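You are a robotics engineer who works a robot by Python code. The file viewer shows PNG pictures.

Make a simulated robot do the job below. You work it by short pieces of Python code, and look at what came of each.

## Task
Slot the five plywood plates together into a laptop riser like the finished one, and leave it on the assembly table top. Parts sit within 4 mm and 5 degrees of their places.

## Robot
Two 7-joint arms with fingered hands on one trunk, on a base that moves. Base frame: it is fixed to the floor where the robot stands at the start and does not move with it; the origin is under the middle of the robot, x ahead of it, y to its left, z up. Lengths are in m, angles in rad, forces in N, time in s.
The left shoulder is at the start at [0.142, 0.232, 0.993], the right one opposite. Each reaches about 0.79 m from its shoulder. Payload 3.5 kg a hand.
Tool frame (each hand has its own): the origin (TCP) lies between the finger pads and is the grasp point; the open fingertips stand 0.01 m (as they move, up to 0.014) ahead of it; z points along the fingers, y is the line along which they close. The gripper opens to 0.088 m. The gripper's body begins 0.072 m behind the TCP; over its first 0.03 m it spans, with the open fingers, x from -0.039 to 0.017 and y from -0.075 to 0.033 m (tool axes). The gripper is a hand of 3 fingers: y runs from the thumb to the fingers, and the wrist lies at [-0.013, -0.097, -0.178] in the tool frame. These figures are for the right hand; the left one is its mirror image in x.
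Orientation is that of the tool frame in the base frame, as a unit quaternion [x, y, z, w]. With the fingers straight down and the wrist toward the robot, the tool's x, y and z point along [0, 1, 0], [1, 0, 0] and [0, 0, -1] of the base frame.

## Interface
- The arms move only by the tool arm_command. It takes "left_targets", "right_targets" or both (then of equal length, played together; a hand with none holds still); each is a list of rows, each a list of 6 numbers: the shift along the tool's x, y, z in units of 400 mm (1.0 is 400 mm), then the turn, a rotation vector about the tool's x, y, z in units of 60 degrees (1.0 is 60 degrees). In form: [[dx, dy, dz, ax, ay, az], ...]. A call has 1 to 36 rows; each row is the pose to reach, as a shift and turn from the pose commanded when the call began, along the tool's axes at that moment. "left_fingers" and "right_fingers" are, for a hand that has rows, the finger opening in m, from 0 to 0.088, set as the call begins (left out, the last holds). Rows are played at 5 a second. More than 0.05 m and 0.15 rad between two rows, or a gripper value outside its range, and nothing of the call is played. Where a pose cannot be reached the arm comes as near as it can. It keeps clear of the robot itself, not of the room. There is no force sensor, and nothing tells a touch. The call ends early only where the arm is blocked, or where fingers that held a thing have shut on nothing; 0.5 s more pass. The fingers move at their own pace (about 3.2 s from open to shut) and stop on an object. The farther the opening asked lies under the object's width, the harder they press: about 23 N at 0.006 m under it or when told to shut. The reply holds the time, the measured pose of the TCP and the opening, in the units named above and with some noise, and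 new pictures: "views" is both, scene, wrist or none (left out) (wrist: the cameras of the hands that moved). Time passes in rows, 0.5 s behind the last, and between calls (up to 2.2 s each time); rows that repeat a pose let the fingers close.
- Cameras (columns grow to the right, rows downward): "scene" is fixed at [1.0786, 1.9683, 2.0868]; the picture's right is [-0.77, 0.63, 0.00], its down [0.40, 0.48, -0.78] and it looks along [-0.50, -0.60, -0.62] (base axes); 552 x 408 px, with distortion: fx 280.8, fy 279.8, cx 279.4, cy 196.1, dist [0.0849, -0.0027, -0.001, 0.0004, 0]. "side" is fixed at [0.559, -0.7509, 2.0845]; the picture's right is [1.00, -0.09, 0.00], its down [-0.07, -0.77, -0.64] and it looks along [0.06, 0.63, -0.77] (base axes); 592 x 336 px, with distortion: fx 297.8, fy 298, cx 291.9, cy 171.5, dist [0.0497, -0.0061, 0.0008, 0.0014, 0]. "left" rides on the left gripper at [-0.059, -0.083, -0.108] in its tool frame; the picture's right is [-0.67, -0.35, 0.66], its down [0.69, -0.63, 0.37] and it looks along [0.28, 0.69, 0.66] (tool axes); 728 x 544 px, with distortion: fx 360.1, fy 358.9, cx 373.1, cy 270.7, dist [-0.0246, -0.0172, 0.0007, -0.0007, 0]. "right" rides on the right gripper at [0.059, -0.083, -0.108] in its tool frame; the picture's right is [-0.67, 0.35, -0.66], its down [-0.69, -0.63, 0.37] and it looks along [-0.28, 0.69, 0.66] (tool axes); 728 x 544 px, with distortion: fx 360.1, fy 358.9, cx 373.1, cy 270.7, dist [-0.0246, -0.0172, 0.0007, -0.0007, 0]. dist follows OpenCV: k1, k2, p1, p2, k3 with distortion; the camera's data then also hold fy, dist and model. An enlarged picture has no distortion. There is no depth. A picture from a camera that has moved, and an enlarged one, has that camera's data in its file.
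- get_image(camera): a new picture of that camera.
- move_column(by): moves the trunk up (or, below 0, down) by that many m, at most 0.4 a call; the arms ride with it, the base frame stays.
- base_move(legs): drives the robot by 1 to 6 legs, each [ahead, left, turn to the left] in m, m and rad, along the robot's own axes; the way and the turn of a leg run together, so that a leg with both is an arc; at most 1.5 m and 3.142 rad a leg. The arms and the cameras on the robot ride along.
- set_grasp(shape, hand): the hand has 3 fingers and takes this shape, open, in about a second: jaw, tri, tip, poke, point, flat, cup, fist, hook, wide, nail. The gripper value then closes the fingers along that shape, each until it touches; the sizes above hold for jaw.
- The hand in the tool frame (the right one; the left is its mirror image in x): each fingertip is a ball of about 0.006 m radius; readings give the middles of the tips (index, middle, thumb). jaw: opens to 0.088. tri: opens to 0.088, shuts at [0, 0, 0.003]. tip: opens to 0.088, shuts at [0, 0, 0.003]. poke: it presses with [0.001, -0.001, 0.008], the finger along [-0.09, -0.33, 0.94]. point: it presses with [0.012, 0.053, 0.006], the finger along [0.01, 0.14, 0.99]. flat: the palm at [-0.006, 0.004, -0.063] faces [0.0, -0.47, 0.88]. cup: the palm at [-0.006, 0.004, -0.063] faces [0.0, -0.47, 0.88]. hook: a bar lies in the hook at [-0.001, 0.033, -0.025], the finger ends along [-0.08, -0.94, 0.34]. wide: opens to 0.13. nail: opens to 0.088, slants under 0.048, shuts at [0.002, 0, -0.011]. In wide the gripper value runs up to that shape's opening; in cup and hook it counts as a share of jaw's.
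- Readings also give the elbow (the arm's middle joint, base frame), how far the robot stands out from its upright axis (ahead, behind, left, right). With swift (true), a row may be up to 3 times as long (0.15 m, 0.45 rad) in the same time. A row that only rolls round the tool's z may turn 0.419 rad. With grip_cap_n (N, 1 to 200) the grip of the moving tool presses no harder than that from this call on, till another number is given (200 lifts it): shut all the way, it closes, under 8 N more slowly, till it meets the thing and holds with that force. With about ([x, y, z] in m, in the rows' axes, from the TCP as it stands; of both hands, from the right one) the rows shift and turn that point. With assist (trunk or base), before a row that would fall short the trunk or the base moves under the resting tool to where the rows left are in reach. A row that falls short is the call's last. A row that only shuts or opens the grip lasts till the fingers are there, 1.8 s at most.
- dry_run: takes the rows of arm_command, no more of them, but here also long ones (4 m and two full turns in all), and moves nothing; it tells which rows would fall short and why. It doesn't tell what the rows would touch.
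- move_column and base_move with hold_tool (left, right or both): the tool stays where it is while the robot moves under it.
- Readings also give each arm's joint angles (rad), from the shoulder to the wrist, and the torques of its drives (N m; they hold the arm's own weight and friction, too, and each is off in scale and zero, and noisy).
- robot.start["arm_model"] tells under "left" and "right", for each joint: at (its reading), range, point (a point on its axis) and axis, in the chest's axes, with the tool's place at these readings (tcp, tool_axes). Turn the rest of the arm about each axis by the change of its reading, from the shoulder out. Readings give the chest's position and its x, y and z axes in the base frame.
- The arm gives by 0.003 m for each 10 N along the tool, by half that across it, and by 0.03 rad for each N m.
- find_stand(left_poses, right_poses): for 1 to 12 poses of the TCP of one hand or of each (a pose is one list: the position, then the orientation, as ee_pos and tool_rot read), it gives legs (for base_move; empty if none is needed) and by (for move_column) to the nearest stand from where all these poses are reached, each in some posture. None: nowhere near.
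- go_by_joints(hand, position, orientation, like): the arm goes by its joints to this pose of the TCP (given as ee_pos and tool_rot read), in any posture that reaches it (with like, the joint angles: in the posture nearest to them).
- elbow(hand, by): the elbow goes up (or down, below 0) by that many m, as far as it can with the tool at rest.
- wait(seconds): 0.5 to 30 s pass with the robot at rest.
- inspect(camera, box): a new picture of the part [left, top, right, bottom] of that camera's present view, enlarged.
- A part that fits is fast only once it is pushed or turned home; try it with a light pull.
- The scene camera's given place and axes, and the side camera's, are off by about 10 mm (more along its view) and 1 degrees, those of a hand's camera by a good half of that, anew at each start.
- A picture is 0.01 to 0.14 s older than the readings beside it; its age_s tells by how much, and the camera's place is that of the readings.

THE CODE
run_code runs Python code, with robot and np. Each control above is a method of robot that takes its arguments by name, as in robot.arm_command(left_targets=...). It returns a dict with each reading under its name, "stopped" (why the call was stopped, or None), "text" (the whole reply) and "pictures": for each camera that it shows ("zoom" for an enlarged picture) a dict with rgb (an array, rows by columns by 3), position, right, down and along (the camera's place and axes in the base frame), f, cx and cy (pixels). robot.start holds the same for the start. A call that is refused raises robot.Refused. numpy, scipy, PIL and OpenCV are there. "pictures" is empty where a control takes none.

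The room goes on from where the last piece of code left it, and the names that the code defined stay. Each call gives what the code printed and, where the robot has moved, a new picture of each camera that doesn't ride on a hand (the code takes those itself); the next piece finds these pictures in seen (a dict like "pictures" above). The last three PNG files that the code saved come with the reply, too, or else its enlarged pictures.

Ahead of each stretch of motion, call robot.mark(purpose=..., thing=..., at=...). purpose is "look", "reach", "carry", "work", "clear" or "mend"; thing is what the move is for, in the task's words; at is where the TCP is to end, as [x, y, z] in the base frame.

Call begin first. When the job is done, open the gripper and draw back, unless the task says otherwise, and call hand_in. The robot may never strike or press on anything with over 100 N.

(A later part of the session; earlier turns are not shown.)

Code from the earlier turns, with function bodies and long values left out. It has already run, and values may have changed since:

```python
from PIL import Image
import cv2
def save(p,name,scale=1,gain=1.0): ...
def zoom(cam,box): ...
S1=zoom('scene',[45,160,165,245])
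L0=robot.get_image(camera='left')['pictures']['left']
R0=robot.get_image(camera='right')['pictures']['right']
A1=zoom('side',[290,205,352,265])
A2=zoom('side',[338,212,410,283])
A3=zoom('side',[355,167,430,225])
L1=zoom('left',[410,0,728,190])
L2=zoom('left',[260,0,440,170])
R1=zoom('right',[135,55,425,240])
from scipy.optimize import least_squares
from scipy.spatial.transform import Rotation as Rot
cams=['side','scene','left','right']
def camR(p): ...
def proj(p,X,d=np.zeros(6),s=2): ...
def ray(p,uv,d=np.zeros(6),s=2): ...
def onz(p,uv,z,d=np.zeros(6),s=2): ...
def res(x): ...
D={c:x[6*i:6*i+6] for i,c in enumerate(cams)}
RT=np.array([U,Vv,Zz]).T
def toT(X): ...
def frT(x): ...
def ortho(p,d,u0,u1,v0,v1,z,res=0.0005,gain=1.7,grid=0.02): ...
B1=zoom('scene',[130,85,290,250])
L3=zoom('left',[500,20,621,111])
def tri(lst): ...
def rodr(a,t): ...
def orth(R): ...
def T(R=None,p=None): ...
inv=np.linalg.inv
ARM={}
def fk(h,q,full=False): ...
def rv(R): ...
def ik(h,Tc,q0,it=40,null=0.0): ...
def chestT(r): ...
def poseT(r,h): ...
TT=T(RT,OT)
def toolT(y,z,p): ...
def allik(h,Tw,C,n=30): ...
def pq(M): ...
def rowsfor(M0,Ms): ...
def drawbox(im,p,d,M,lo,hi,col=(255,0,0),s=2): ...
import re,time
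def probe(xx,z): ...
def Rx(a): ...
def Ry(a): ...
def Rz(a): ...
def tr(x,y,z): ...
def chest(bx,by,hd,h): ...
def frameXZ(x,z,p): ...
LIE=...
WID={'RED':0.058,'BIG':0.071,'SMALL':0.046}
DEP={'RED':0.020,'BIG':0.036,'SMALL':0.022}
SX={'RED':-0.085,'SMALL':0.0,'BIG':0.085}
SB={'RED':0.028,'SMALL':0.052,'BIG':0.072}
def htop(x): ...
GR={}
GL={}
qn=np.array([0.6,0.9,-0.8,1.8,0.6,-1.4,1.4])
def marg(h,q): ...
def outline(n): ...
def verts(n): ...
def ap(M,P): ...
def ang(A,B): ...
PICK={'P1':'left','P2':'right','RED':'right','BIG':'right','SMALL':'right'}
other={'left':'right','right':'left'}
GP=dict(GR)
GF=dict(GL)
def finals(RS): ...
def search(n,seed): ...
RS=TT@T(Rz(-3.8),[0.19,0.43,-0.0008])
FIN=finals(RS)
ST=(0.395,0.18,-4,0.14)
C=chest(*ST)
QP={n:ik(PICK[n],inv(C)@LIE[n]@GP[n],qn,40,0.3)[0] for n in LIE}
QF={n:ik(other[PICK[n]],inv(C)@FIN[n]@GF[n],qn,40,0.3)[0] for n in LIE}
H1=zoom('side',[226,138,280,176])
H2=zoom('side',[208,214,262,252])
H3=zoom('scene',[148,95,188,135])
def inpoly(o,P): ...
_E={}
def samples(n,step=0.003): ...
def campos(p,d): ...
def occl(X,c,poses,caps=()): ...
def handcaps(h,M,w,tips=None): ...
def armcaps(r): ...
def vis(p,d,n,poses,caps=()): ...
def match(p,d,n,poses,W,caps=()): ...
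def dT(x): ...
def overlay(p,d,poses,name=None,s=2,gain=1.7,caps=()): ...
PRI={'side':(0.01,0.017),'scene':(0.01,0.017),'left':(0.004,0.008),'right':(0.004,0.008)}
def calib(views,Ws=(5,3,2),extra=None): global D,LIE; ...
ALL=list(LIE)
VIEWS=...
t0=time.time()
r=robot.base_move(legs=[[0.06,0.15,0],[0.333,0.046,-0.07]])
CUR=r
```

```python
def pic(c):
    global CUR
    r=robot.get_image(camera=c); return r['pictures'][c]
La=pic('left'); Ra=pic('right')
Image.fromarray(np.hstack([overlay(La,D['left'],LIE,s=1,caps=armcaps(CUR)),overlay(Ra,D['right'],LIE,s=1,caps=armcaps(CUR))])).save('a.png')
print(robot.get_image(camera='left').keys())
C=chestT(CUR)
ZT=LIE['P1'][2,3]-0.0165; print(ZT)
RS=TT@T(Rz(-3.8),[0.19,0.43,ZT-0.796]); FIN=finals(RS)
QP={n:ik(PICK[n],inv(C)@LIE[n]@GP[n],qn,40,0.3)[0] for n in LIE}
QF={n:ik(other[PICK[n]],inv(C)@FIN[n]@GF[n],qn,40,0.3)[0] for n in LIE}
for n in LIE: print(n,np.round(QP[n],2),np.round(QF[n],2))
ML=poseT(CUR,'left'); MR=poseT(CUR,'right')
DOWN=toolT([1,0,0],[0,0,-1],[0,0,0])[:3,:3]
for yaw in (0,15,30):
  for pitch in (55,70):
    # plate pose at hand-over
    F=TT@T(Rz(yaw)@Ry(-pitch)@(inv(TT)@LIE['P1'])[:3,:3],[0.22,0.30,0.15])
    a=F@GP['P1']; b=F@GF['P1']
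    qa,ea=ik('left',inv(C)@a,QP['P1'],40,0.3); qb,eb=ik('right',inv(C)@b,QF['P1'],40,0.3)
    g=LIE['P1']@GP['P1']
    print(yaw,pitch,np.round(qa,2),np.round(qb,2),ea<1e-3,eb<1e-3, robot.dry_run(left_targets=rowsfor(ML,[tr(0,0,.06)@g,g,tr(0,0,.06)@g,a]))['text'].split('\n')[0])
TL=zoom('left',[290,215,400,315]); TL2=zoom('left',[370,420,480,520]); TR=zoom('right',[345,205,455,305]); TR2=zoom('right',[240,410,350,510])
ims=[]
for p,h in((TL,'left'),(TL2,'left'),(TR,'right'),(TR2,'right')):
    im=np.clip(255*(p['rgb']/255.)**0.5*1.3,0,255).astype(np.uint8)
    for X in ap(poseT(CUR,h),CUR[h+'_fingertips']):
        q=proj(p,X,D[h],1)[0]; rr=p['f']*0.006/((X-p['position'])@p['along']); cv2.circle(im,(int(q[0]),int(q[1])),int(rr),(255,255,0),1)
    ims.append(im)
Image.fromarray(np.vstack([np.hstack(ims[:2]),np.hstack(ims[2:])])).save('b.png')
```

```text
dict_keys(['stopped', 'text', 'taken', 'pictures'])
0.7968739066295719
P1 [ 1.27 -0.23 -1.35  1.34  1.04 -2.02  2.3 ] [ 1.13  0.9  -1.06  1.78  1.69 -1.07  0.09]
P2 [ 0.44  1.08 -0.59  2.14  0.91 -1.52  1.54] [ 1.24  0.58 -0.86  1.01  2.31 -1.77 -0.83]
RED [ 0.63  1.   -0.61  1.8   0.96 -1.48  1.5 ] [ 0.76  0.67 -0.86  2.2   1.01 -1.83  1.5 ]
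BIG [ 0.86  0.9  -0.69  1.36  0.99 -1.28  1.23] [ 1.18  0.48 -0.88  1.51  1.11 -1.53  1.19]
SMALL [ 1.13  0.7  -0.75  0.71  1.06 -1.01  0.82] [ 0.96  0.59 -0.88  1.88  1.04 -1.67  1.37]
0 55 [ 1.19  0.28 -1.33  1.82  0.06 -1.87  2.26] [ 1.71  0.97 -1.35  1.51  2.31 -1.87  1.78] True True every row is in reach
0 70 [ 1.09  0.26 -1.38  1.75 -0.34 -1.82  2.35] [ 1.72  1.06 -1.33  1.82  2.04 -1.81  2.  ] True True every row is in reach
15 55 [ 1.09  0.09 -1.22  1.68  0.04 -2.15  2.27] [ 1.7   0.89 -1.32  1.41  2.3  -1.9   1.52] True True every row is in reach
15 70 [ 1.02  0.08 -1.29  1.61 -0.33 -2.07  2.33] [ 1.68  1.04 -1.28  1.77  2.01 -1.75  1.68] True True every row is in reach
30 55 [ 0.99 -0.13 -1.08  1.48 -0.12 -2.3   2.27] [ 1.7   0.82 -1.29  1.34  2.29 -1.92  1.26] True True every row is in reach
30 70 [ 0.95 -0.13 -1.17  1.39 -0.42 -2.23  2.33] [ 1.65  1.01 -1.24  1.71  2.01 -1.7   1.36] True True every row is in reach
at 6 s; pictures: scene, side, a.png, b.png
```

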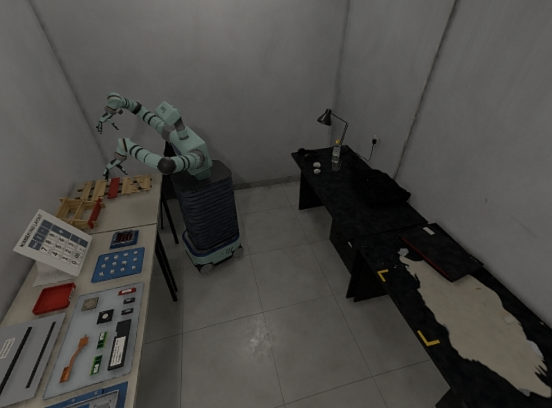

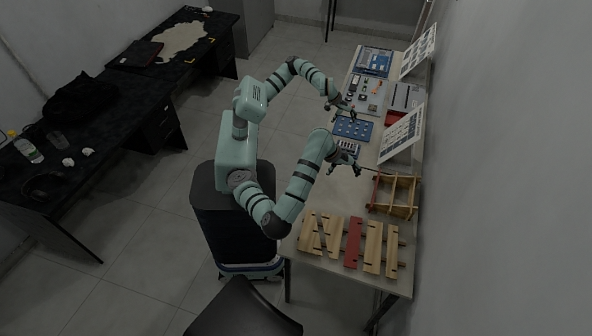

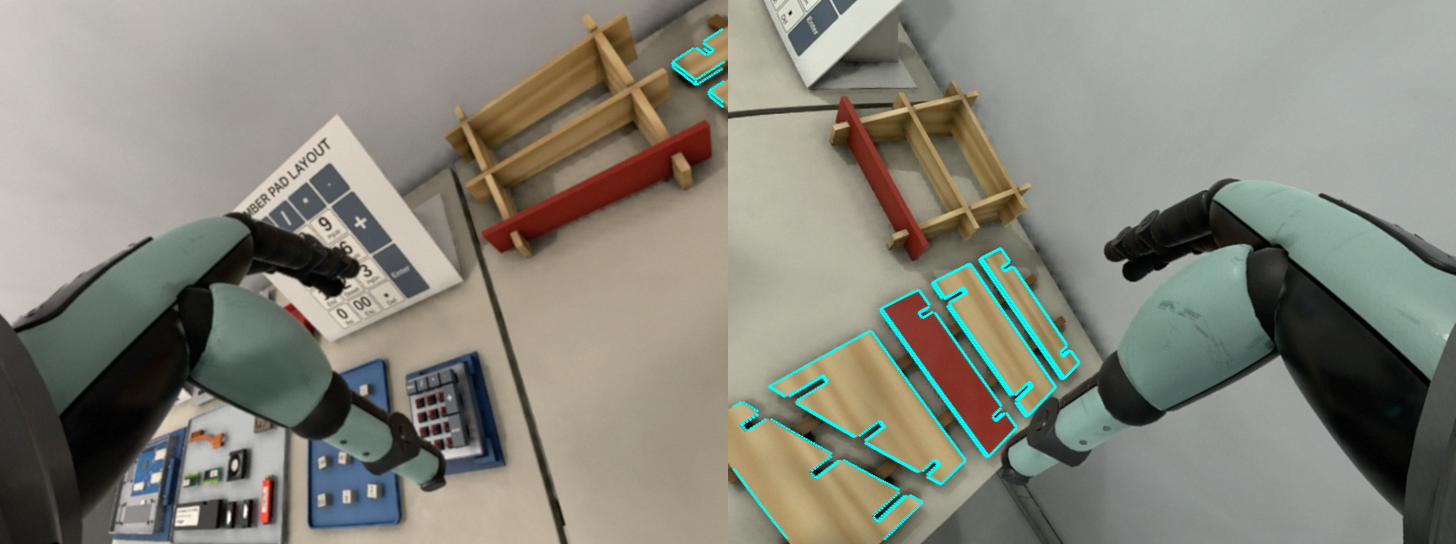

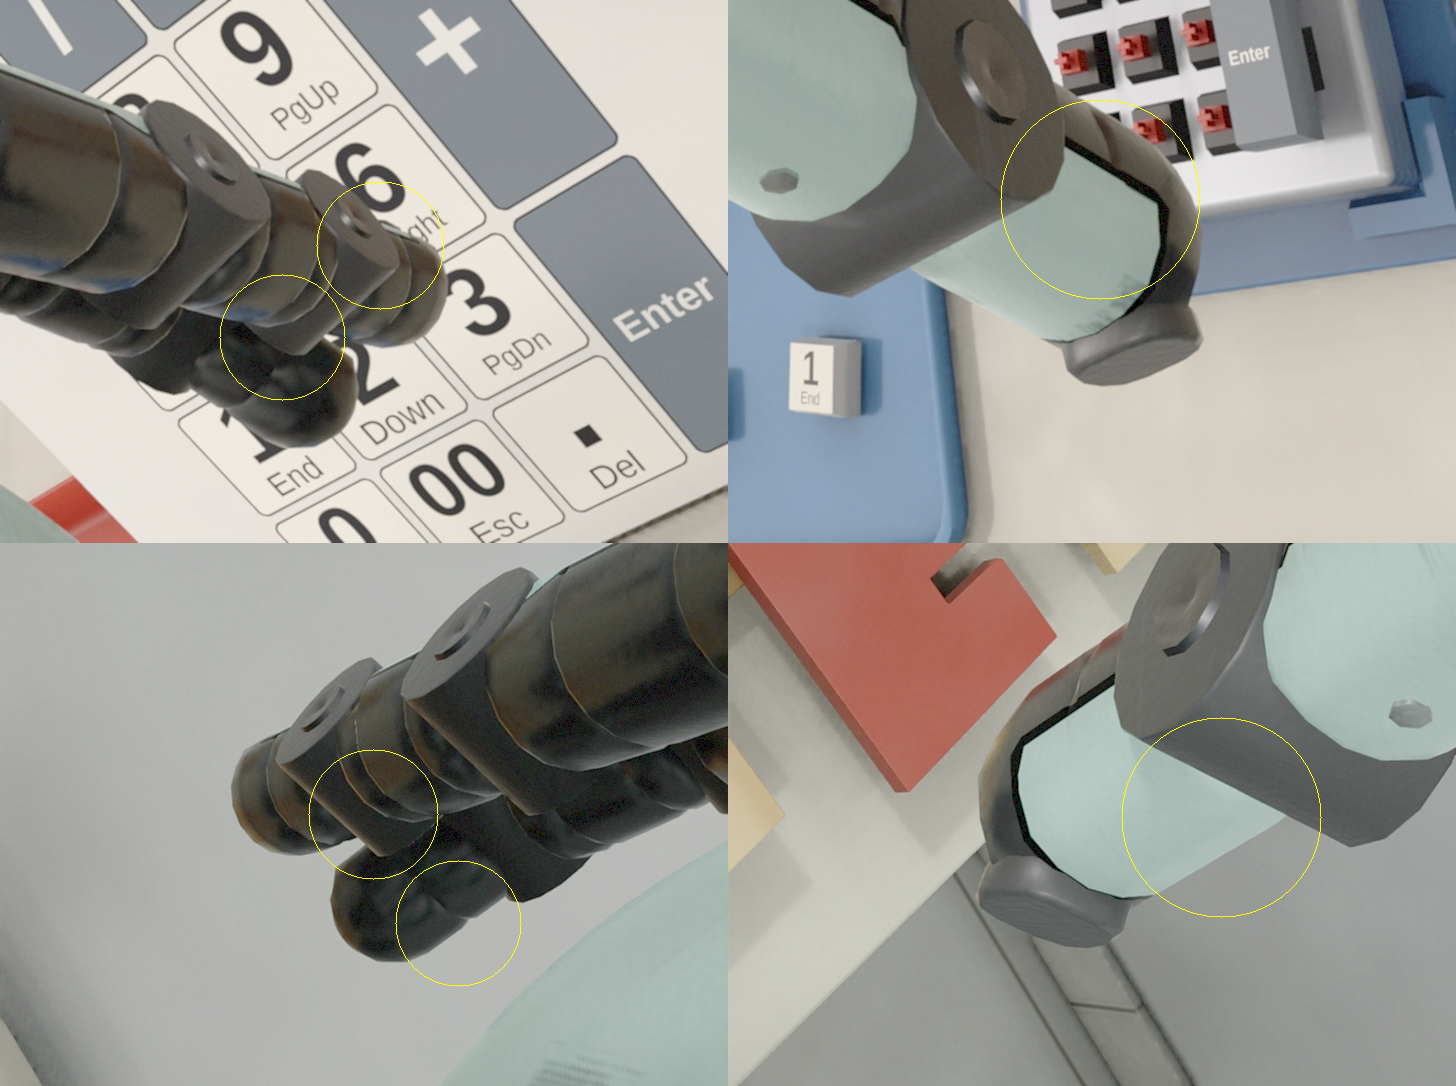

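```python
def tipw(r,h,i): return ap(poseT(r,h),r[h+'_fingertips'])[i]
TIPS=[(TL,'left',tipw(CUR,'left',0),(388,287),1,8),(TL,'left',tipw(CUR,'left',1),(297,389),1,8),(TL2,'left',tipw(CUR,'left',2),(373,247),1,14),
(TR,'right',tipw(CUR,'right',0),(293,251),1,8),(TR,'right',tipw(CUR,'right',1),(391,359),1,8),(TR2,'right',tipw(CUR,'right',2),(352,254),1,14)]
s0=robot.start
TIPS2=[(H1,'side',tipw(s0,'left',2),(519,586),2,4),(H1,'side',tipw(s0,'left',0),(892,574),2,4),(H2,'side',tipw(s0,'right',2),(407,500),2,5),(H2,'side',tipw(s0,'right',1),(911,499),2,5),(H3,'scene',tipw(s0,'right',2),(578,647),2,3),(H3,'scene',tipw(s0,'right',0),(334,720),2,3)]
_o=outline
def outline(n): return _o(n[1:] if n[0]=='M' else n)
MOD=TT@T(Rz(-5.6),[0.483,0.431,ZT-0.796])
def modposes(M): return {'M'+n:v for n,v in finals(M).items()}
MN=list(modposes(MOD))
def calib(views,tips,Ws=(5,3,2),show=True):
    global D,LIE,MOD,ZT
    ns=list(LIE); grps=sorted({v['grp'] for v in views if v['grp']})
    x=np.r_[np.concatenate([D[c] for c in cams]),np.zeros(20+6*len(grps))]; L0_=dict(LIE); M0_=MOD.copy()
    def unpack(x):
        Dd={c:x[6*i:6*i+6] for i,c in enumerate(cams)}
        P={n:tr(x[25+3*i],x[26+3*i],x[24])@L0_[n]@T(rodr([0,1,0],x[27+3*i])) for i,n in enumerate(ns)}
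        Mo=tr(x[40],x[41],x[42])@M0_@T(rodr([0,0,1],x[43])); P.update(modposes(Mo))
        G={g:x[44+6*i:50+6*i] for i,g in enumerate(grps)}; G[None]=np.zeros(6)
        return Dd,P,G,Mo
    for W in Ws:
        Dd,P,G,_=unpack(x); ms=[]
        for v in views:
            for n in v['names']:
                m=match(v['p'],Dd[v['cam']]+G[v['grp']],n,{**{k:P[k] for k in v['names']},**v.get('occ',{})},W,v['caps'])
                if m: ms.append((v,n,m))
        def f(x):
            Dd,P,G,_=unpack(x); out=[]
            for v,n,(S,uv,nn) in ms:
                e=((proj(v['p'],ap(P[n],S),Dd[v['cam']]+G[v['grp']],1)-uv)*nn).sum(1)
                out.append(np.sign(e)*np.sqrt(np.log1p((e/(0.25*W))**2))*0.25)
            for c in cams: out+=[Dd[c][:3]/PRI[c][0],Dd[c][3:]/PRI[c][1]]
            for g in grps: out+=[G[g][:3]/0.0005,G[g][3:]/0.0015]
            for p,c,X,uv,s,sd in tips: out.append((proj(p,X,Dd[c],s)[0]-uv)/sd)
            return np.concatenate(out)
        s=least_squares(f,x,x_scale=0.001,max_nfev=20); x=s.x
    D,P,G,MOD=unpack(x); LIE={n:P[n] for n in ns}; ZT=MOD[2,3]; sd=np.sqrt(np.diag(inv(s.jac.T@s.jac)))
    for i,c in enumerate(cams): print(c,np.round(D[c]*1000,1),np.round(sd[6*i:6*i+6]*1000,1))
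    for g in grps: print(g,np.round(G[g]*1000,1))
    for n,M in list(LIE.items())+[('MOD',MOD)]: M=inv(TT)@M; print(n,np.round(M[:3,3]*1000,1),np.round(np.degrees(np.arctan2(M[1,0],M[0,0])),2))
    print('sd',sd[24:28]*1000,'tips',[np.round((proj(p,X,D[c],s)[0]-uv)/sd_,1).tolist() for p,c,X,uv,s,sd_ in tips])
    for v in views:
        e=[((proj(v['p'],ap(P[n],m[0]),D[v['cam']]+G[v['grp']],1)-m[1])*m[2]).sum(1) for vv,n,m in ms if vv is v]
        if e: e=np.concatenate(e); print(v['cam'],len(e),round(np.median(np.abs(e)),2),end='; ')
    print()
AN=ALL+MN
VIEWS=[dict(p=p,cam=c,caps=(),names=AN,grp=g) for p,c,g in [(A1,'side',None),(A2,'side',None),(A3,'side',None),(S1,'scene',None),(L1,'left','L0'),(L2,'left','L0'),(R1,'right','R0')]]
VIEWS+=[dict(p=La,cam='left',caps=armcaps(CUR),names=AN,grp='La'),dict(p=Ra,cam='right',caps=armcaps(CUR),names=AN,grp='Ra')]
calib(VIEWS,TIPS2,(6,4,3,2))
calib(VIEWS,TIPS+TIPS2,(3,2))
overlay(L2,D['left'],{**LIE,**modposes(MOD)},'a.png'); overlay(A3,D['side'],{**LIE,**modposes(MOD)},'b.png')
```

```text
side [ 5.4 -9.9 -0.9 -4.1 12.4 -2.9] [1.6 1.4 1.1 1.1 1.2 1.1]
scene [  0.6  -3.5 -17.9  13.5   6.2  -7.4] [3.2 2.7 1.8 0.9 1.3 1.2]
left [  4.7  -5.3  -7.2  -2.6 -11.5  -0.6] [0.8 0.9 0.8 1.6 1.4 1.4]
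right [ 4.4  3.   2.5 -1.6 -8.3  7.4] [1.  0.7 0.7 1.5 1.5 1.4]
L0 [ 0.4 -0.1 -0.   0.3  0.  -0.1]
La [-0.3  0.1 -0.1 -0.4 -0.4  0.1]
R0 [-0.1  0.2  0.   0.3 -1.1 -0.6]
Ra [ 0.2 -0.2  0.  -0.4  0.8  0.9]
P1 [ 85.6 136.8  20.2] -89.87
P2 [273.7 137.3  20.2] 90.14
RED [358.8 137.3  20.2] 90.17
BIG [385.  137.5  20.2] -89.83
SMALL [526.8 137.8  20.2] 90.2
MOD [484.  433.1   3.5] -5.52
sd [0.7776 0.4761 0.7589 1.5413] tips [[-1.0, -0.1], [0.2, 0.3], [-0.0, -0.1], [-0.5, 0.2], [-1.3, -0.2], [-0.4, 0.1]]
side 1274 0.12; side 1767 0.14; side 1599 0.13; scene 2783 0.13; left 1328 0.25; left 1430 0.26; right 2071 0.15; left 1455 0.22; right 2791 0.17; 
side [ 5.1 -9.9 -1.4 -3.8 12.9 -3.1] [1.6 1.4 0.9 1.  1.2 1. ]
scene [ -0.1  -3.3 -18.1  13.5   6.2  -6.8] [2.9 2.6 1.7 0.9 1.2 1.1]
left [  3.5  -6.1  -7.5  -2.7 -11.6  -0.1] [0.4 0.4 0.7 1.4 1.3 1.3]
right [ 5.7  2.7  2.6 -1.4 -8.7  7.6] [0.5 0.4 0.6 1.4 1.4 1.3]
L0 [ 0.8 -0.1 -0.1  0.3  0.3 -0.2]
La [-0.2  0.  -0.1 -0.4  0.1  0.1]
R0 [-0.3  0.2 -0.1  0.4 -1.  -0.6]
Ra [ 0.1 -0.2 -0.  -0.3  0.5  1.1]
P1 [ 86.1 136.8  21. ] -89.88
P2 [274.2 137.3  21. ] 90.12
RED [359.2 137.3  21. ] 90.15
BIG [385.4 137.4  21. ] -89.84
SMALL [527.3 137.8  21. ] 90.18
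MOD [484.5 433.1   4.4] -5.53
sd [0.4992 0.3737 0.4309 1.3713] tips [[-0.3, 1.1], [-0.9, -0.7], [-0.6, -0.6], [0.5, 0.3], [-1.0, 0.5], [1.4, -0.6], [-1.3, 0.2], [-0.1, 0.6], [-0.3, 0.0], [-0.8, 0.3], [-0.9, 0.1], [-0.0, 0.5]]
side 1273 0.12; side 1765 0.14; side 1601 0.13; scene 2779 0.13; left 1322 0.26; left 1430 0.25; right 2069 0.15; left 1453 0.22; right 2791 0.17;
at 6 s; pictures: a.png, b.png
```

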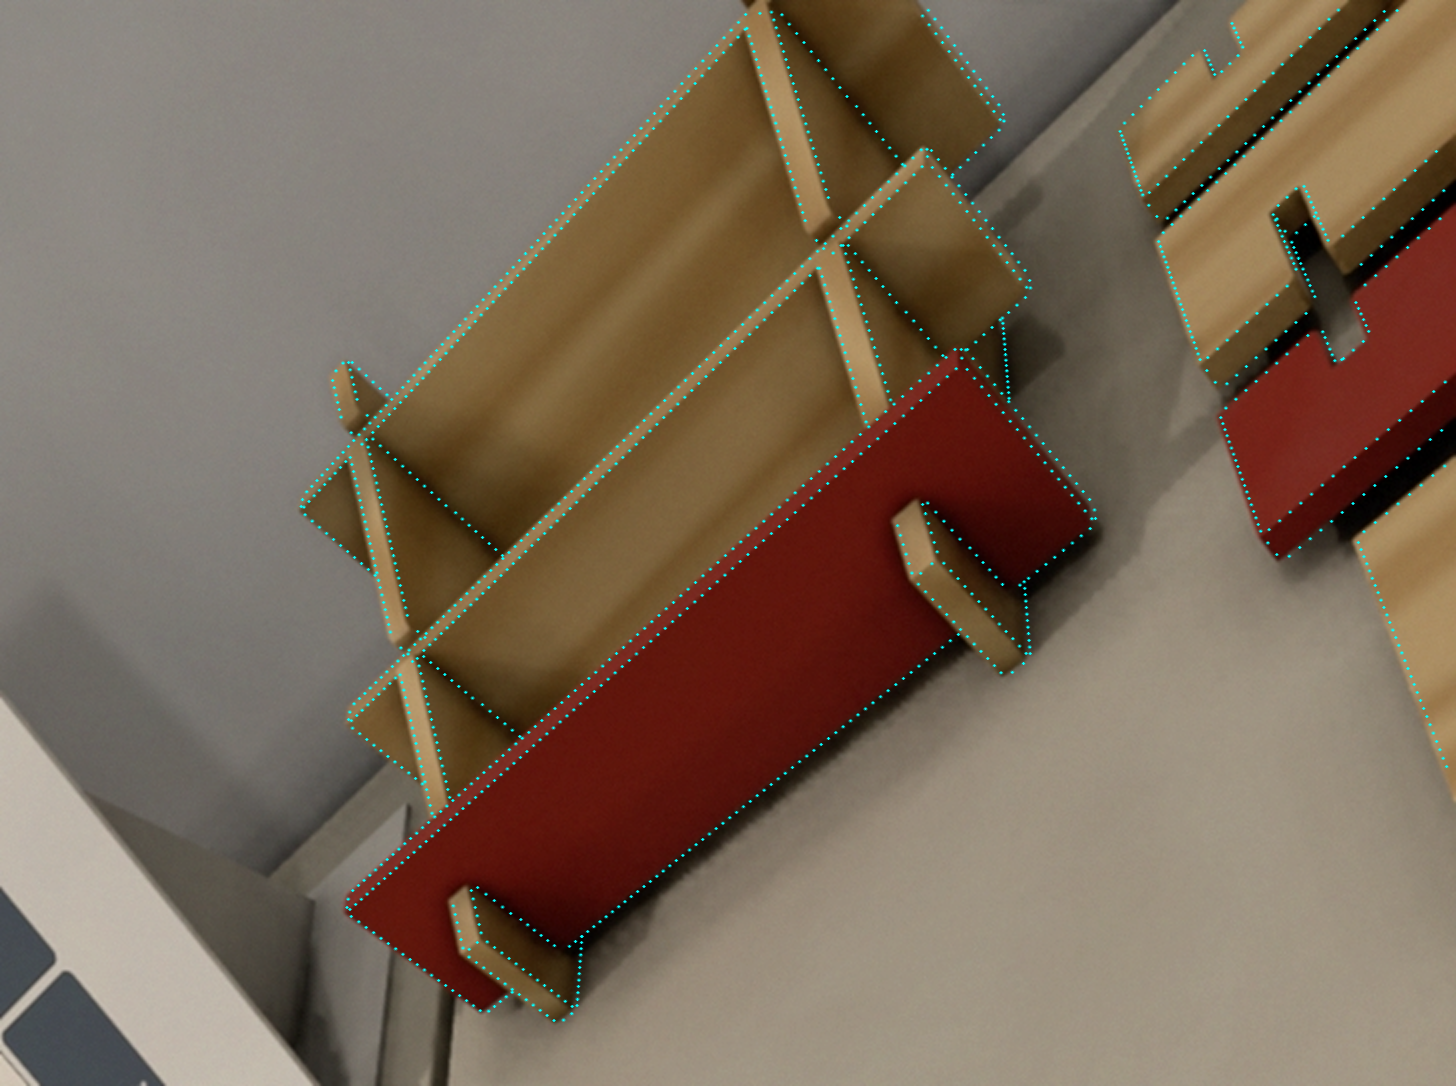

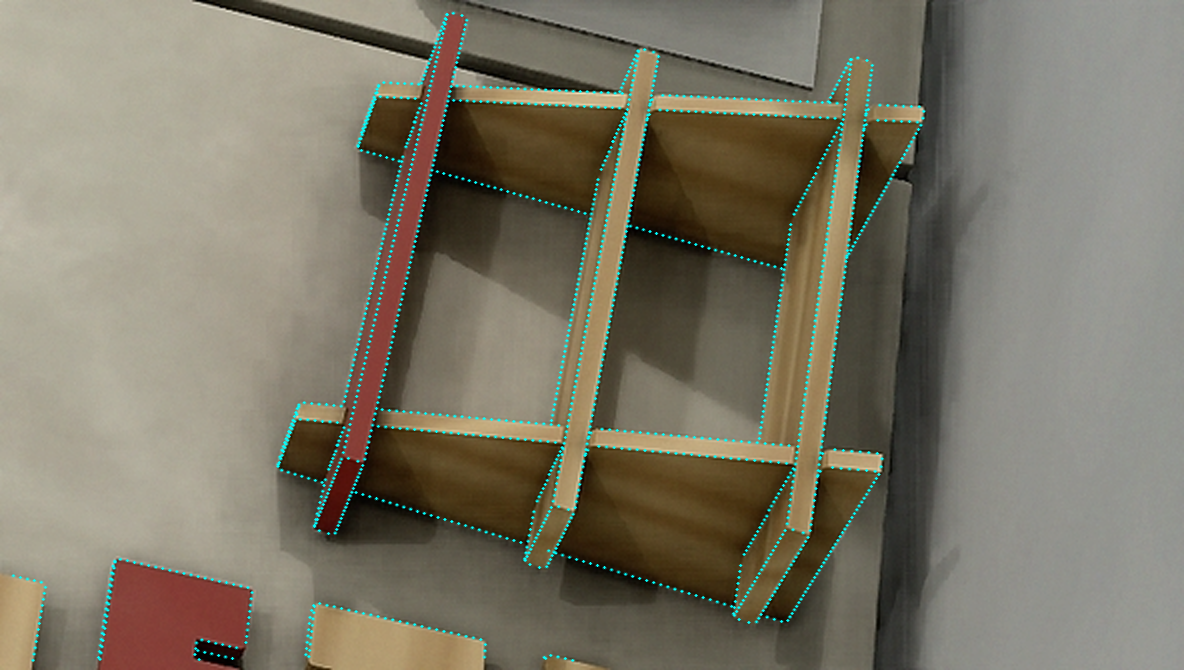

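```python
from scipy.spatial.transform import Slerp
from scipy.ndimage import gaussian_filter1d
from scipy.spatial import cKDTree
ZT=0.8002
RS=TT@T(Rz(-3.8),[0.19,0.43,ZT-0.796]); FIN=finals(RS)
PAIRS={'left':[],'right':[]}; HP={}; PIC={}
def camT(p): return T(orth(camR(p)),p['position'])
for h,p in(('left',L0),('right',R0)): PAIRS[h].append(inv(camT(p))@poseT(robot.start,h))
def meanT(Ms): return T(Rot.from_matrix([M[:3,:3] for M in Ms]).mean().as_matrix(),np.mean([M[:3,3] for M in Ms],0))
def upd(r,show=True):
    global CUR,C
    CUR=r; C=chestT(r)
    for h in('left','right'):
        p=pic(h); PIC[h]=p; PAIRS[h].append(inv(camT(p))@poseT(r,h)); HP[h]=camT(p)@meanT(PAIRS[h])
        if show: print(h,np.round(toT(HP[h][:3,3])*1000,1),'w',r[h+'_grip_width'],'q',np.round(r[h+'_joint angles'],2),'tips',r[h+'_fingertips'],'elb',np.round(toT(r[h+'_elbow']),2))
    if show: print('t',r['time_s'],'stopped',r['stopped'],'chest',r['chest position'])
    if r['stopped']: print(r['text'])
upd(CUR)
for h in PAIRS: print([np.round(M[:3,3]*1000,1) for M in PAIRS[h]])
def err(A,B):
    return np.round(RT.T@(A[:3,3]-B[:3,3])*1000,1),np.round(np.degrees(RT.T@Rot.from_matrix(A[:3,:3]@B[:3,:3].T).as_rotvec()),2)
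def path(M0,wps,v=0.04,w=0.12,sm=0.8):
    # wps: poses or (pose, speed); returns poses at 5 Hz, corners rounded
    Ms=[M0];ts=[0.]
    for a in wps:
        M,s=(a if isinstance(a,tuple) else (a,v))
        ts.append(ts[-1]+max(np.linalg.norm(M[:3,3]-Ms[-1][:3,3])/s,ang(M,Ms[-1])/(w*min(1,s/0.02)),1e-3)); Ms.append(M)
    pad=1.5*sm; n=int(np.ceil(ts[-1]+2*pad)); tt=np.linspace(-pad-3,ts[-1]+pad+3,(n+6)*20); tc=np.clip(tt,0,ts[-1])
    P=np.stack([np.interp(tc,ts,[M[i,3] for M in Ms]) for i in range(3)],1)
    Q=Slerp(ts,Rot.from_matrix([M[:3,:3] for M in Ms]))(tc).as_quat()
    for i in range(1,len(Q)):
        if Q[i]@Q[i-1]<0: Q[i]*=-1
    X=gaussian_filter1d(np.hstack([P,Q]),sm/(tt[1]-tt[0]),axis=0,mode='nearest',truncate=2)
    out=[]
    for t in np.linspace(-pad,ts[-1]+pad,n+1)[1:-1]:
        x=np.array([np.interp(t,tt,X[:,i]) for i in range(7)]); out.append(T(Rot.from_quat(x[3:]).as_matrix(),x[:3]))
    return out+[Ms[-1]]
def eq(P):
    n=max(len(p) for p in P.values()); return {h:p+[p[-1]]*(n-len(p)) for h,p in P.items()}
def kw(P,base=None): 
    base=base or HP
    return {h+'_targets':rowsfor(base[h],p) for h,p in eq(P).items()}
def dry(P):
    t=robot.dry_run(**kw(P))['text']; print({h:len(p) for h,p in P.items()},' | '.join(l for l in t.split('\n') if 'fingertips' not in l)); return 'every row' in t
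def go(P,fingers={},**k):
    a=kw(P); a.update({h+'_fingers':float(w) for h,w in fingers.items()}); r=robot.arm_command(**a,**k); upd(r)
    for h in P: print(h,'err',*err(HP[h],P[h][-1]))
    return r
_PC={}
def cloud(n):
    if n not in _PC:
        o=outline(n); g=np.stack(np.meshgrid(np.arange(-.13,.131,.005),np.arange(0,.121,.005)),-1).reshape(-1,2); g=g[inpoly(o,g)]
        _PC[n]=np.vstack([samples(n)[:,:3]]+[np.c_[g[:,0],np.full(len(g),y),g[:,1]] for y in(-.0045,.0045)])
    return _PC[n]
def spheres(h,M,w):
    sx=1 if h=='right' else -1
    cs=handcaps(h,M,w)+[(ap(M,np.array([sx*.062,-.091,-.116])),)*2+(0.022,)]
    return np.array([np.r_[a+(b-a)*s,r] for a,b,r in cs for s in np.linspace(0,1,6)])
def check(P,W,world,held={}):
    P=eq({**{h:[HP[h]] for h in HP},**P}); best={}
    tre={n:cKDTree(ap(M,cloud(n))) for n,M in world.items()}
    def note(k,d,i):
        if d<best.get(k,(9,))[0]: best[k]=(d,i)
    for i in range(len(P['left'])):
        S={h:spheres(h,P[h][i],W[h]) for h in P}
        for h,(n,G) in held.items(): X=ap(P[h][i]@inv(G),cloud(n)); S['*'+n]=np.c_[X,np.zeros(len(X))]; o=S[other[h]]; note('*'+n+'-'+other[h],(cKDTree(X).query(o[:,:3])[0]-o[:,3]).min(),i)
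        a,b=S['left'],S['right']; note('hands',(np.linalg.norm(a[:,None,:3]-b[None,:,:3],axis=2)-a[:,3:]-b[:,3]).min(),i)
        for k,s in S.items():
            note(k+'-table',(s[:,2]-s[:,3]).min()-ZT,i)
            for n,t in tre.items(): note(k+'-'+n,(t.query(s[:,:3])[0]-s[:,3]).min(),i)
    print({k:(round(float(d)*1000),i) for k,(d,i) in best.items() if d<0.05})
def simq(h,Ms,q=None):
    q=np.array(CUR[h+'_joint angles']) if q is None else q; mm=9
    for M in Ms: q,e=ik(h,inv(C)@M,q,12,0.2); mm=min(mm,marg(h,q))
    print(h,np.round(q,2),'margin',round(mm,2),'e',round(e,4)); return q
WORLD={**LIE,**modposes(MOD)}
HO={'P1':TT@T(Rz(15)@Ry(-60)@(inv(TT)@LIE['P1'])[:3,:3],[0.21,0.30,0.14])}
Rwait=HO['P1']@GF['P1']@tr(0,0,-0.085)
qw,e=ik('right',inv(C)@tr(0,0,0.06)@Rwait,QF['P1'],40,0.3); print(qw,e,toT(Rwait[:3,3]))
g=LIE['P1']@GP['P1']@tr(0,0,-0.002)
PL=path(HP['left'],[tr(0,0,0.10)@g,(tr(0,0,0.04)@g,0.025)])
dry({'left':PL}); simq('left',PL)
PR=path(tr(0,0,0.06)@Rwait,[(Rwait,0.008)])
check({'left':PL,'right':PR},dict(left=0.088,right=0.04),WORLD)
```

```text
left [172.3 557.2 356.7] w 0.0879 q [ 1.96  1.19 -1.26  1.91  1.98 -1.75  1.72] tips [[-0.0046, 0.0489, 0.0021], [0.0095, 0.0505, 0.0022], [0.0, -0.0506, 0.0011]] elb [-0.13  0.74  0.49]
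right [213.  149.6 464.3] w 0.0879 q [ 2.06  1.52 -1.06  1.92 -2.13  2.06 -2.92] tips [[0.0049, 0.0492, 0.0016], [-0.0088, 0.0491, 0.0032], [-0.0005, -0.0498, 0.0009]] elb [ 0.05 -0.13  0.5 ]
t 6.1 stopped None chest [0.417, 0.1844, 1.1429]
[array([  3.1,  26.4, 145.2]), array([  1.3,  26.9, 145.8])]
[array([ -2.5,  28.2, 146.5]), array([ -1.5,  27.3, 144.9])]
[ 1.9255  0.8441 -1.2765  1.1657  2.4762 -2.1481  1.5291] 4.292013692841423e-06 [0.2945 0.2899 0.2769]
{'left': 17} every row is in reach
left [ 1.82 -0.17 -1.61  1.39  1.48 -1.72  2.49] margin 0.23 e 0.0
{'left-table': (48, 16), 'left-P1': (29, 16), 'left-P2': (28, 16)}
at 6 s; pictures: scene, side
```

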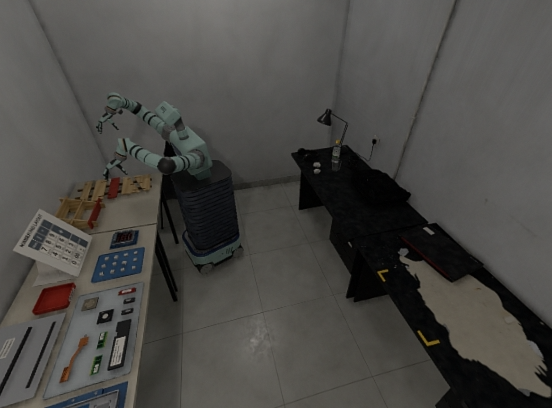

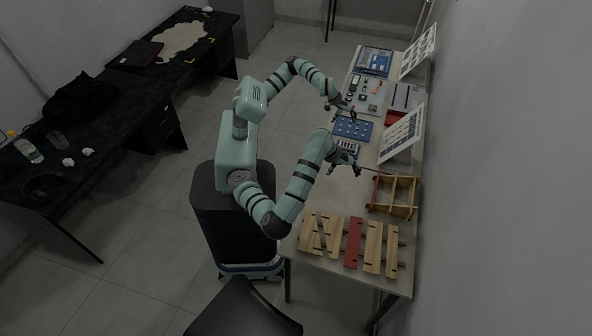

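```python
def mark(purpose,thing,M): robot.mark(purpose=purpose,thing=thing,at=[round(float(v),4) for v in M[:3,3]])
M=tr(0,0,0.06)@Rwait
mark('reach','first side plate',M)
r=robot.go_by_joints(hand='right',position=pq(M)[:3],orientation=pq(M)[3:],like=[float(v) for v in qw]); upd(r)
PL=path(HP['left'],[tr(0,0,0.10)@g,(tr(0,0,0.04)@g,0.025)])
PR=path(HP['right'],[(Rwait,0.008)])
P={'left':PL,'right':PR}
if r['stopped'] is None and dry(P):
    mark('reach','first side plate',g)
    go(P,dict(right=0.04))
Image.fromarray(np.hstack([overlay(PIC[h],D[h],WORLD,s=1,gain=1.3,caps=armcaps(CUR)) for h in('left','right')])).save('a.png')
```

```text
left [170.9 558.1 358.3] w 0.0879 q [ 1.96  1.2  -1.26  1.92  1.98 -1.75  1.73] tips [[-0.0046, 0.0489, 0.0021], [0.0095, 0.0505, 0.0022], [0.0, -0.0506, 0.0011]] elb [-0.13  0.74  0.49]
right [294.9 290.1 337.1] w 0.0882 q [ 1.93  0.86 -1.29  1.19  2.48 -2.13  1.53] tips [[0.0049, 0.0492, 0.0016], [-0.0088, 0.0491, 0.0032], [-0.0005, -0.0498, 0.0009]] elb [0.14 0.05 0.47]
t 11.8 stopped None chest [0.4156, 0.1832, 1.1445]
{'left': 17, 'right': 10} every row is in reach
left [120.4 150.3  64.9] w 0.0879 q [ 1.67 -0.17 -1.49  1.42  1.4  -1.91  2.5 ] tips [[-0.0046, 0.0489, 0.0021], [0.0095, 0.0505, 0.0022], [0.0, -0.0506, 0.0011]] elb [0.01 0.43 0.3 ]
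right [294.6 287.7 278.2] w 0.0396 q [ 1.82  0.87 -1.28  1.31  2.34 -2.    1.52] tips [[0.0042, 0.0263, 0.0029], [-0.0087, 0.026, 0.0032], [0.0, -0.0262, 0.003]] elb [0.15 0.04 0.44]
t 16.6 stopped None chest [0.4147, 0.1825, 1.143]
left err [-1.9 -1.2  1.9] [0.02 0.07 0.02]
right err [ 0.1 -2.2  1.3] [-0.05 -0.12  0.18]
at 17 s; pictures: scene, side, a.png
```

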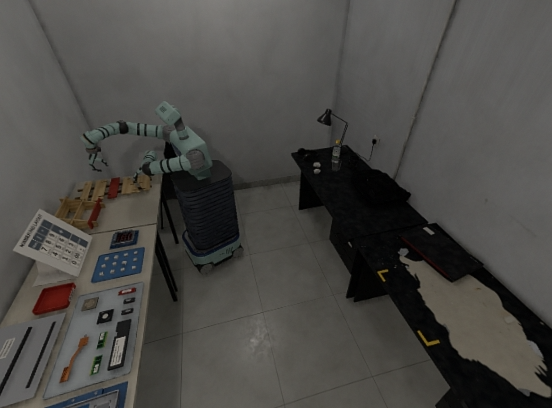

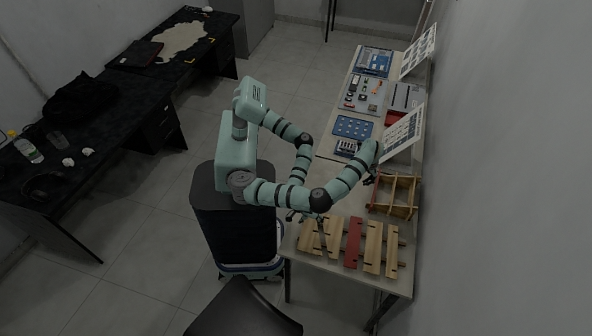

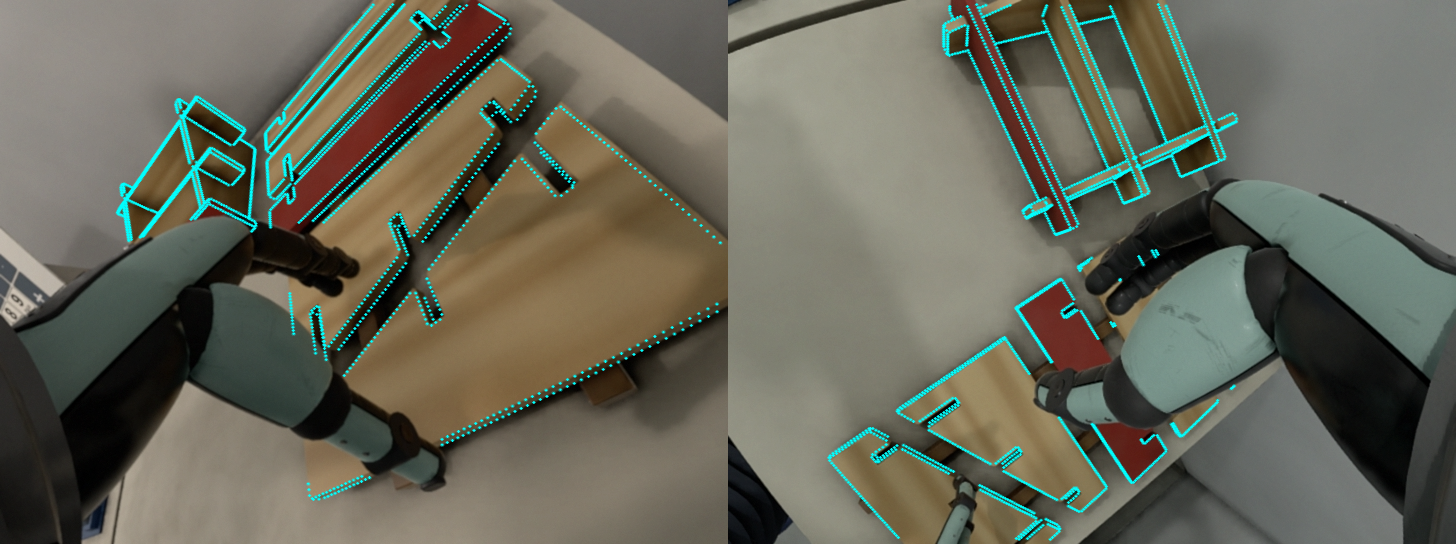

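```python
Mx=np.diag([-1,1,1,1.])
Kc=meanT([inv(M) for M in PAIRS['right']]+[Mx@inv(M)@Mx for M in PAIRS['left']]); print(Kc)
Kc[:3,3]=0.7*np.array([0.059,-0.083,-0.108])+0.3*Kc[:3,3]
KC={'right':Kc,'left':Mx@Kc@Mx}
TIP0=[(TL,'left',0,(388,287),8),(TL,'left',1,(297,389),8),(TL2,'left',2,(373,247),14),(TR,'right',0,(293,251),8),(TR,'right',1,(391,359),8),(TR2,'right',2,(352,254),14)]
def tips1(): return [(p,h,ap(camT(p)@inv(KC[h]),np.array(s0[h+'_fingertips'][i])),uv,1,sd*0.6) for p,h,i,uv,sd in TIP0]
import inspect as _i
for h in('left','right'): VIEWS.append(dict(p=PIC[h],cam=h,caps=armcaps(CUR),names=AN,grp=h+'b'))
def calib(views,tips,Ws=(5,3,2),show=True):
    global D,LIE,MOD,GG
    ns=list(LIE); grps=sorted({v['grp'] for v in views if v['grp']})
    x=np.r_[np.concatenate([D[c] for c in cams]),np.zeros(20),np.concatenate([GG.get(g,np.zeros(6)) for g in grps])]; L0_=dict(LIE); M0_=MOD.copy()
    def unpack(x):
        Dd={c:x[6*i:6*i+6] for i,c in enumerate(cams)}
        P={n:tr(x[25+3*i],x[26+3*i],x[24])@L0_[n]@T(rodr([0,1,0],x[27+3*i])) for i,n in enumerate(ns)}
        Mo=tr(x[40],x[41],x[42])@M0_@T(rodr([0,0,1],x[43])); P.update(modposes(Mo))
        G={g:x[44+6*i:50+6*i] for i,g in enumerate(grps)}; G[None]=np.zeros(6)
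        return Dd,P,G,Mo
    for W in Ws:
        Dd,P,G,_=unpack(x); ms=[]
        for v in views:
            for n in v['names']:
                m=match(v['p'],Dd[v['cam']]+G[v['grp']],n,{**{k:P[k] for k in v['names']},**v.get('occ',{})},W,v['caps'])
                if m: ms.append((v,n,m))
        def f(x):
            Dd,P,G,_=unpack(x); out=[]
            for v,n,(S,uv,nn) in ms:
                e=((proj(v['p'],ap(P[n],S),Dd[v['cam']]+G[v['grp']],1)-uv)*nn).sum(1)
                out.append(np.sign(e)*np.sqrt(np.log1p((e/(0.25*W))**2))*0.25)
            for c in cams: out+=[Dd[c][:3]/PRI[c][0],Dd[c][3:]/PRI[c][1]]
            for g in grps: out+=[G[g][:3]/0.0009,G[g][3:]/0.0015]
            for p,c,X,uv,s,sd in tips: out.append((proj(p,X,Dd[c],s)[0]-uv)/sd)
            return np.concatenate(out)
        s=least_squares(f,x,x_scale=0.001,max_nfev=20); x=s.x
    D,P,GG,MOD=unpack(x); G=GG; LIE={n:P[n] for n in ns}; sd=np.sqrt(np.diag(inv(s.jac.T@s.jac)))
    for i,c in enumerate(cams): print(c,np.round(D[c]*1000,1),np.round(sd[6*i:6*i+6]*1000,1))
    for g in grps: print(g,np.round(G[g]*1000,1))
    for n,M in list(LIE.items())+[('MOD',MOD)]: M=inv(TT)@M; print(n,np.round(M[:3,3]*1000,1),np.round(np.degrees(np.arctan2(M[1,0],M[0,0])),2))
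    print('sd',sd[24:28]*1000,'tips',[np.round((proj(p,X,D[c],s)[0]-uv)/sd_,1).tolist() for p,c,X,uv,s,sd_ in tips])
    for v in views:
        e=[((proj(v['p'],ap(P[n],m[0]),D[v['cam']]+G[v['grp']],1)-m[1])*m[2]).sum(1) for vv,n,m in ms if vv is v]
        if e: e=np.concatenate(e); print(v['cam'],len(e),round(np.median(np.abs(e)),2),end='; ')
    print()
GG={}
calib(VIEWS,tips1()+TIPS2,(6,4,3,2))
WORLD={**LIE,**modposes(MOD)}
CMD={'left':PL[-1],'right':PR[-1]}
for h in('left','right'):
    Hv=camT(PIC[h])@dT(D[h]+GG[h+'b'])@inv(dT(D[h]))@inv(KC[h])
    print(h,'vision-cmd',*err(Hv,CMD[h]),'reading-cmd',*err(poseT(CUR,h),CMD[h]),'cam-cmd',*err(camT(PIC[h])@inv(KC[h]),CMD[h]))
    HP[h]=Hv
overlay(PIC['left'],D['left']+GG['leftb'],WORLD,'a.png',caps=armcaps(CUR))
```

```text
[[-0.6699 -0.6857 -0.2847  0.0589]
 [ 0.3486 -0.629   0.6949 -0.0834]
 [-0.6556  0.3662  0.6604 -0.1077]
 [ 0.      0.      0.      1.    ]]
side [  5.1 -10.1  -1.3  -4.4  12.8  -2.9] [1.5 1.4 0.8 1.  1.1 0.9]
scene [ -0.1  -3.1 -18.2  13.7   6.4  -7.1] [2.8 2.6 1.6 0.9 1.2 1.1]
left [  3.9  -5.1  -6.4  -2.2 -11.3  -0.4] [0.3 0.3 0.6 1.2 1.1 1.2]
right [ 5.1  3.1  4.  -1.7 -9.1  8.1] [0.3 0.3 0.6 1.2 1.2 1.2]
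L0 [ 1.3 -0.8 -0.8 -0.  -0.  -0.4]
La [-0.3 -0.3 -0.4 -0.   0.7 -0. ]
R0 [-0.3  0.4 -0.9  0.9 -0.3 -1. ]
Ra [ 0.6 -0.3 -0.9 -0.4  0.5  0.5]
leftb [ 0.2  0.5  1.   0.1 -0.5  0.3]
rightb [-0.8 -1.   0.5 -0.1 -0.2  1.2]
P1 [ 86.  136.5  20.3] -89.88
P2 [274.2 136.9  20.3] 90.14
RED [359.2 137.   20.3] 90.16
BIG [385.4 137.2  20.3] -89.84
SMALL [527.3 137.5  20.3] 90.18
MOD [484.5 432.9   3.6] -5.53
sd [0.4669 0.3496 0.3988 1.2802] tips [[0.3, 1.5], [-0.9, -1.3], [0.1, 0.0], [0.5, 0.3], [-1.9, 0.7], [2.1, -0.5], [-1.2, -0.3], [0.0, 0.2], [-0.1, -0.3], [-0.6, -0.0], [-1.0, -0.0], [-0.1, 0.2]]
side 1273 0.12; side 1764 0.14; side 1602 0.14; scene 2780 0.13; left 1323 0.26; left 1433 0.26; right 2074 0.15; left 1455 0.22; right 2793 0.17; left 2034 0.27; right 1867 0.17; 
left vision-cmd [-2.1 -0.6  0.5] [ 0.09  0.04 -0.  ] reading-cmd [-2.   0.8  1.1] [ 0.1  -0.06  0.  ] cam-cmd [-2.4 -1.2  1.4] [0.06 0.06 0.01]
right vision-cmd [ 0.1 -1.   0.6] [-0.01 -0.09  0.08] reading-cmd [-0.4 -1.3  1.1] [-0.07 -0.17  0.06] cam-cmd [ 0.1 -2.2  1.4] [-0.03 -0.09  0.15]
at 17 s; pictures: a.png
```

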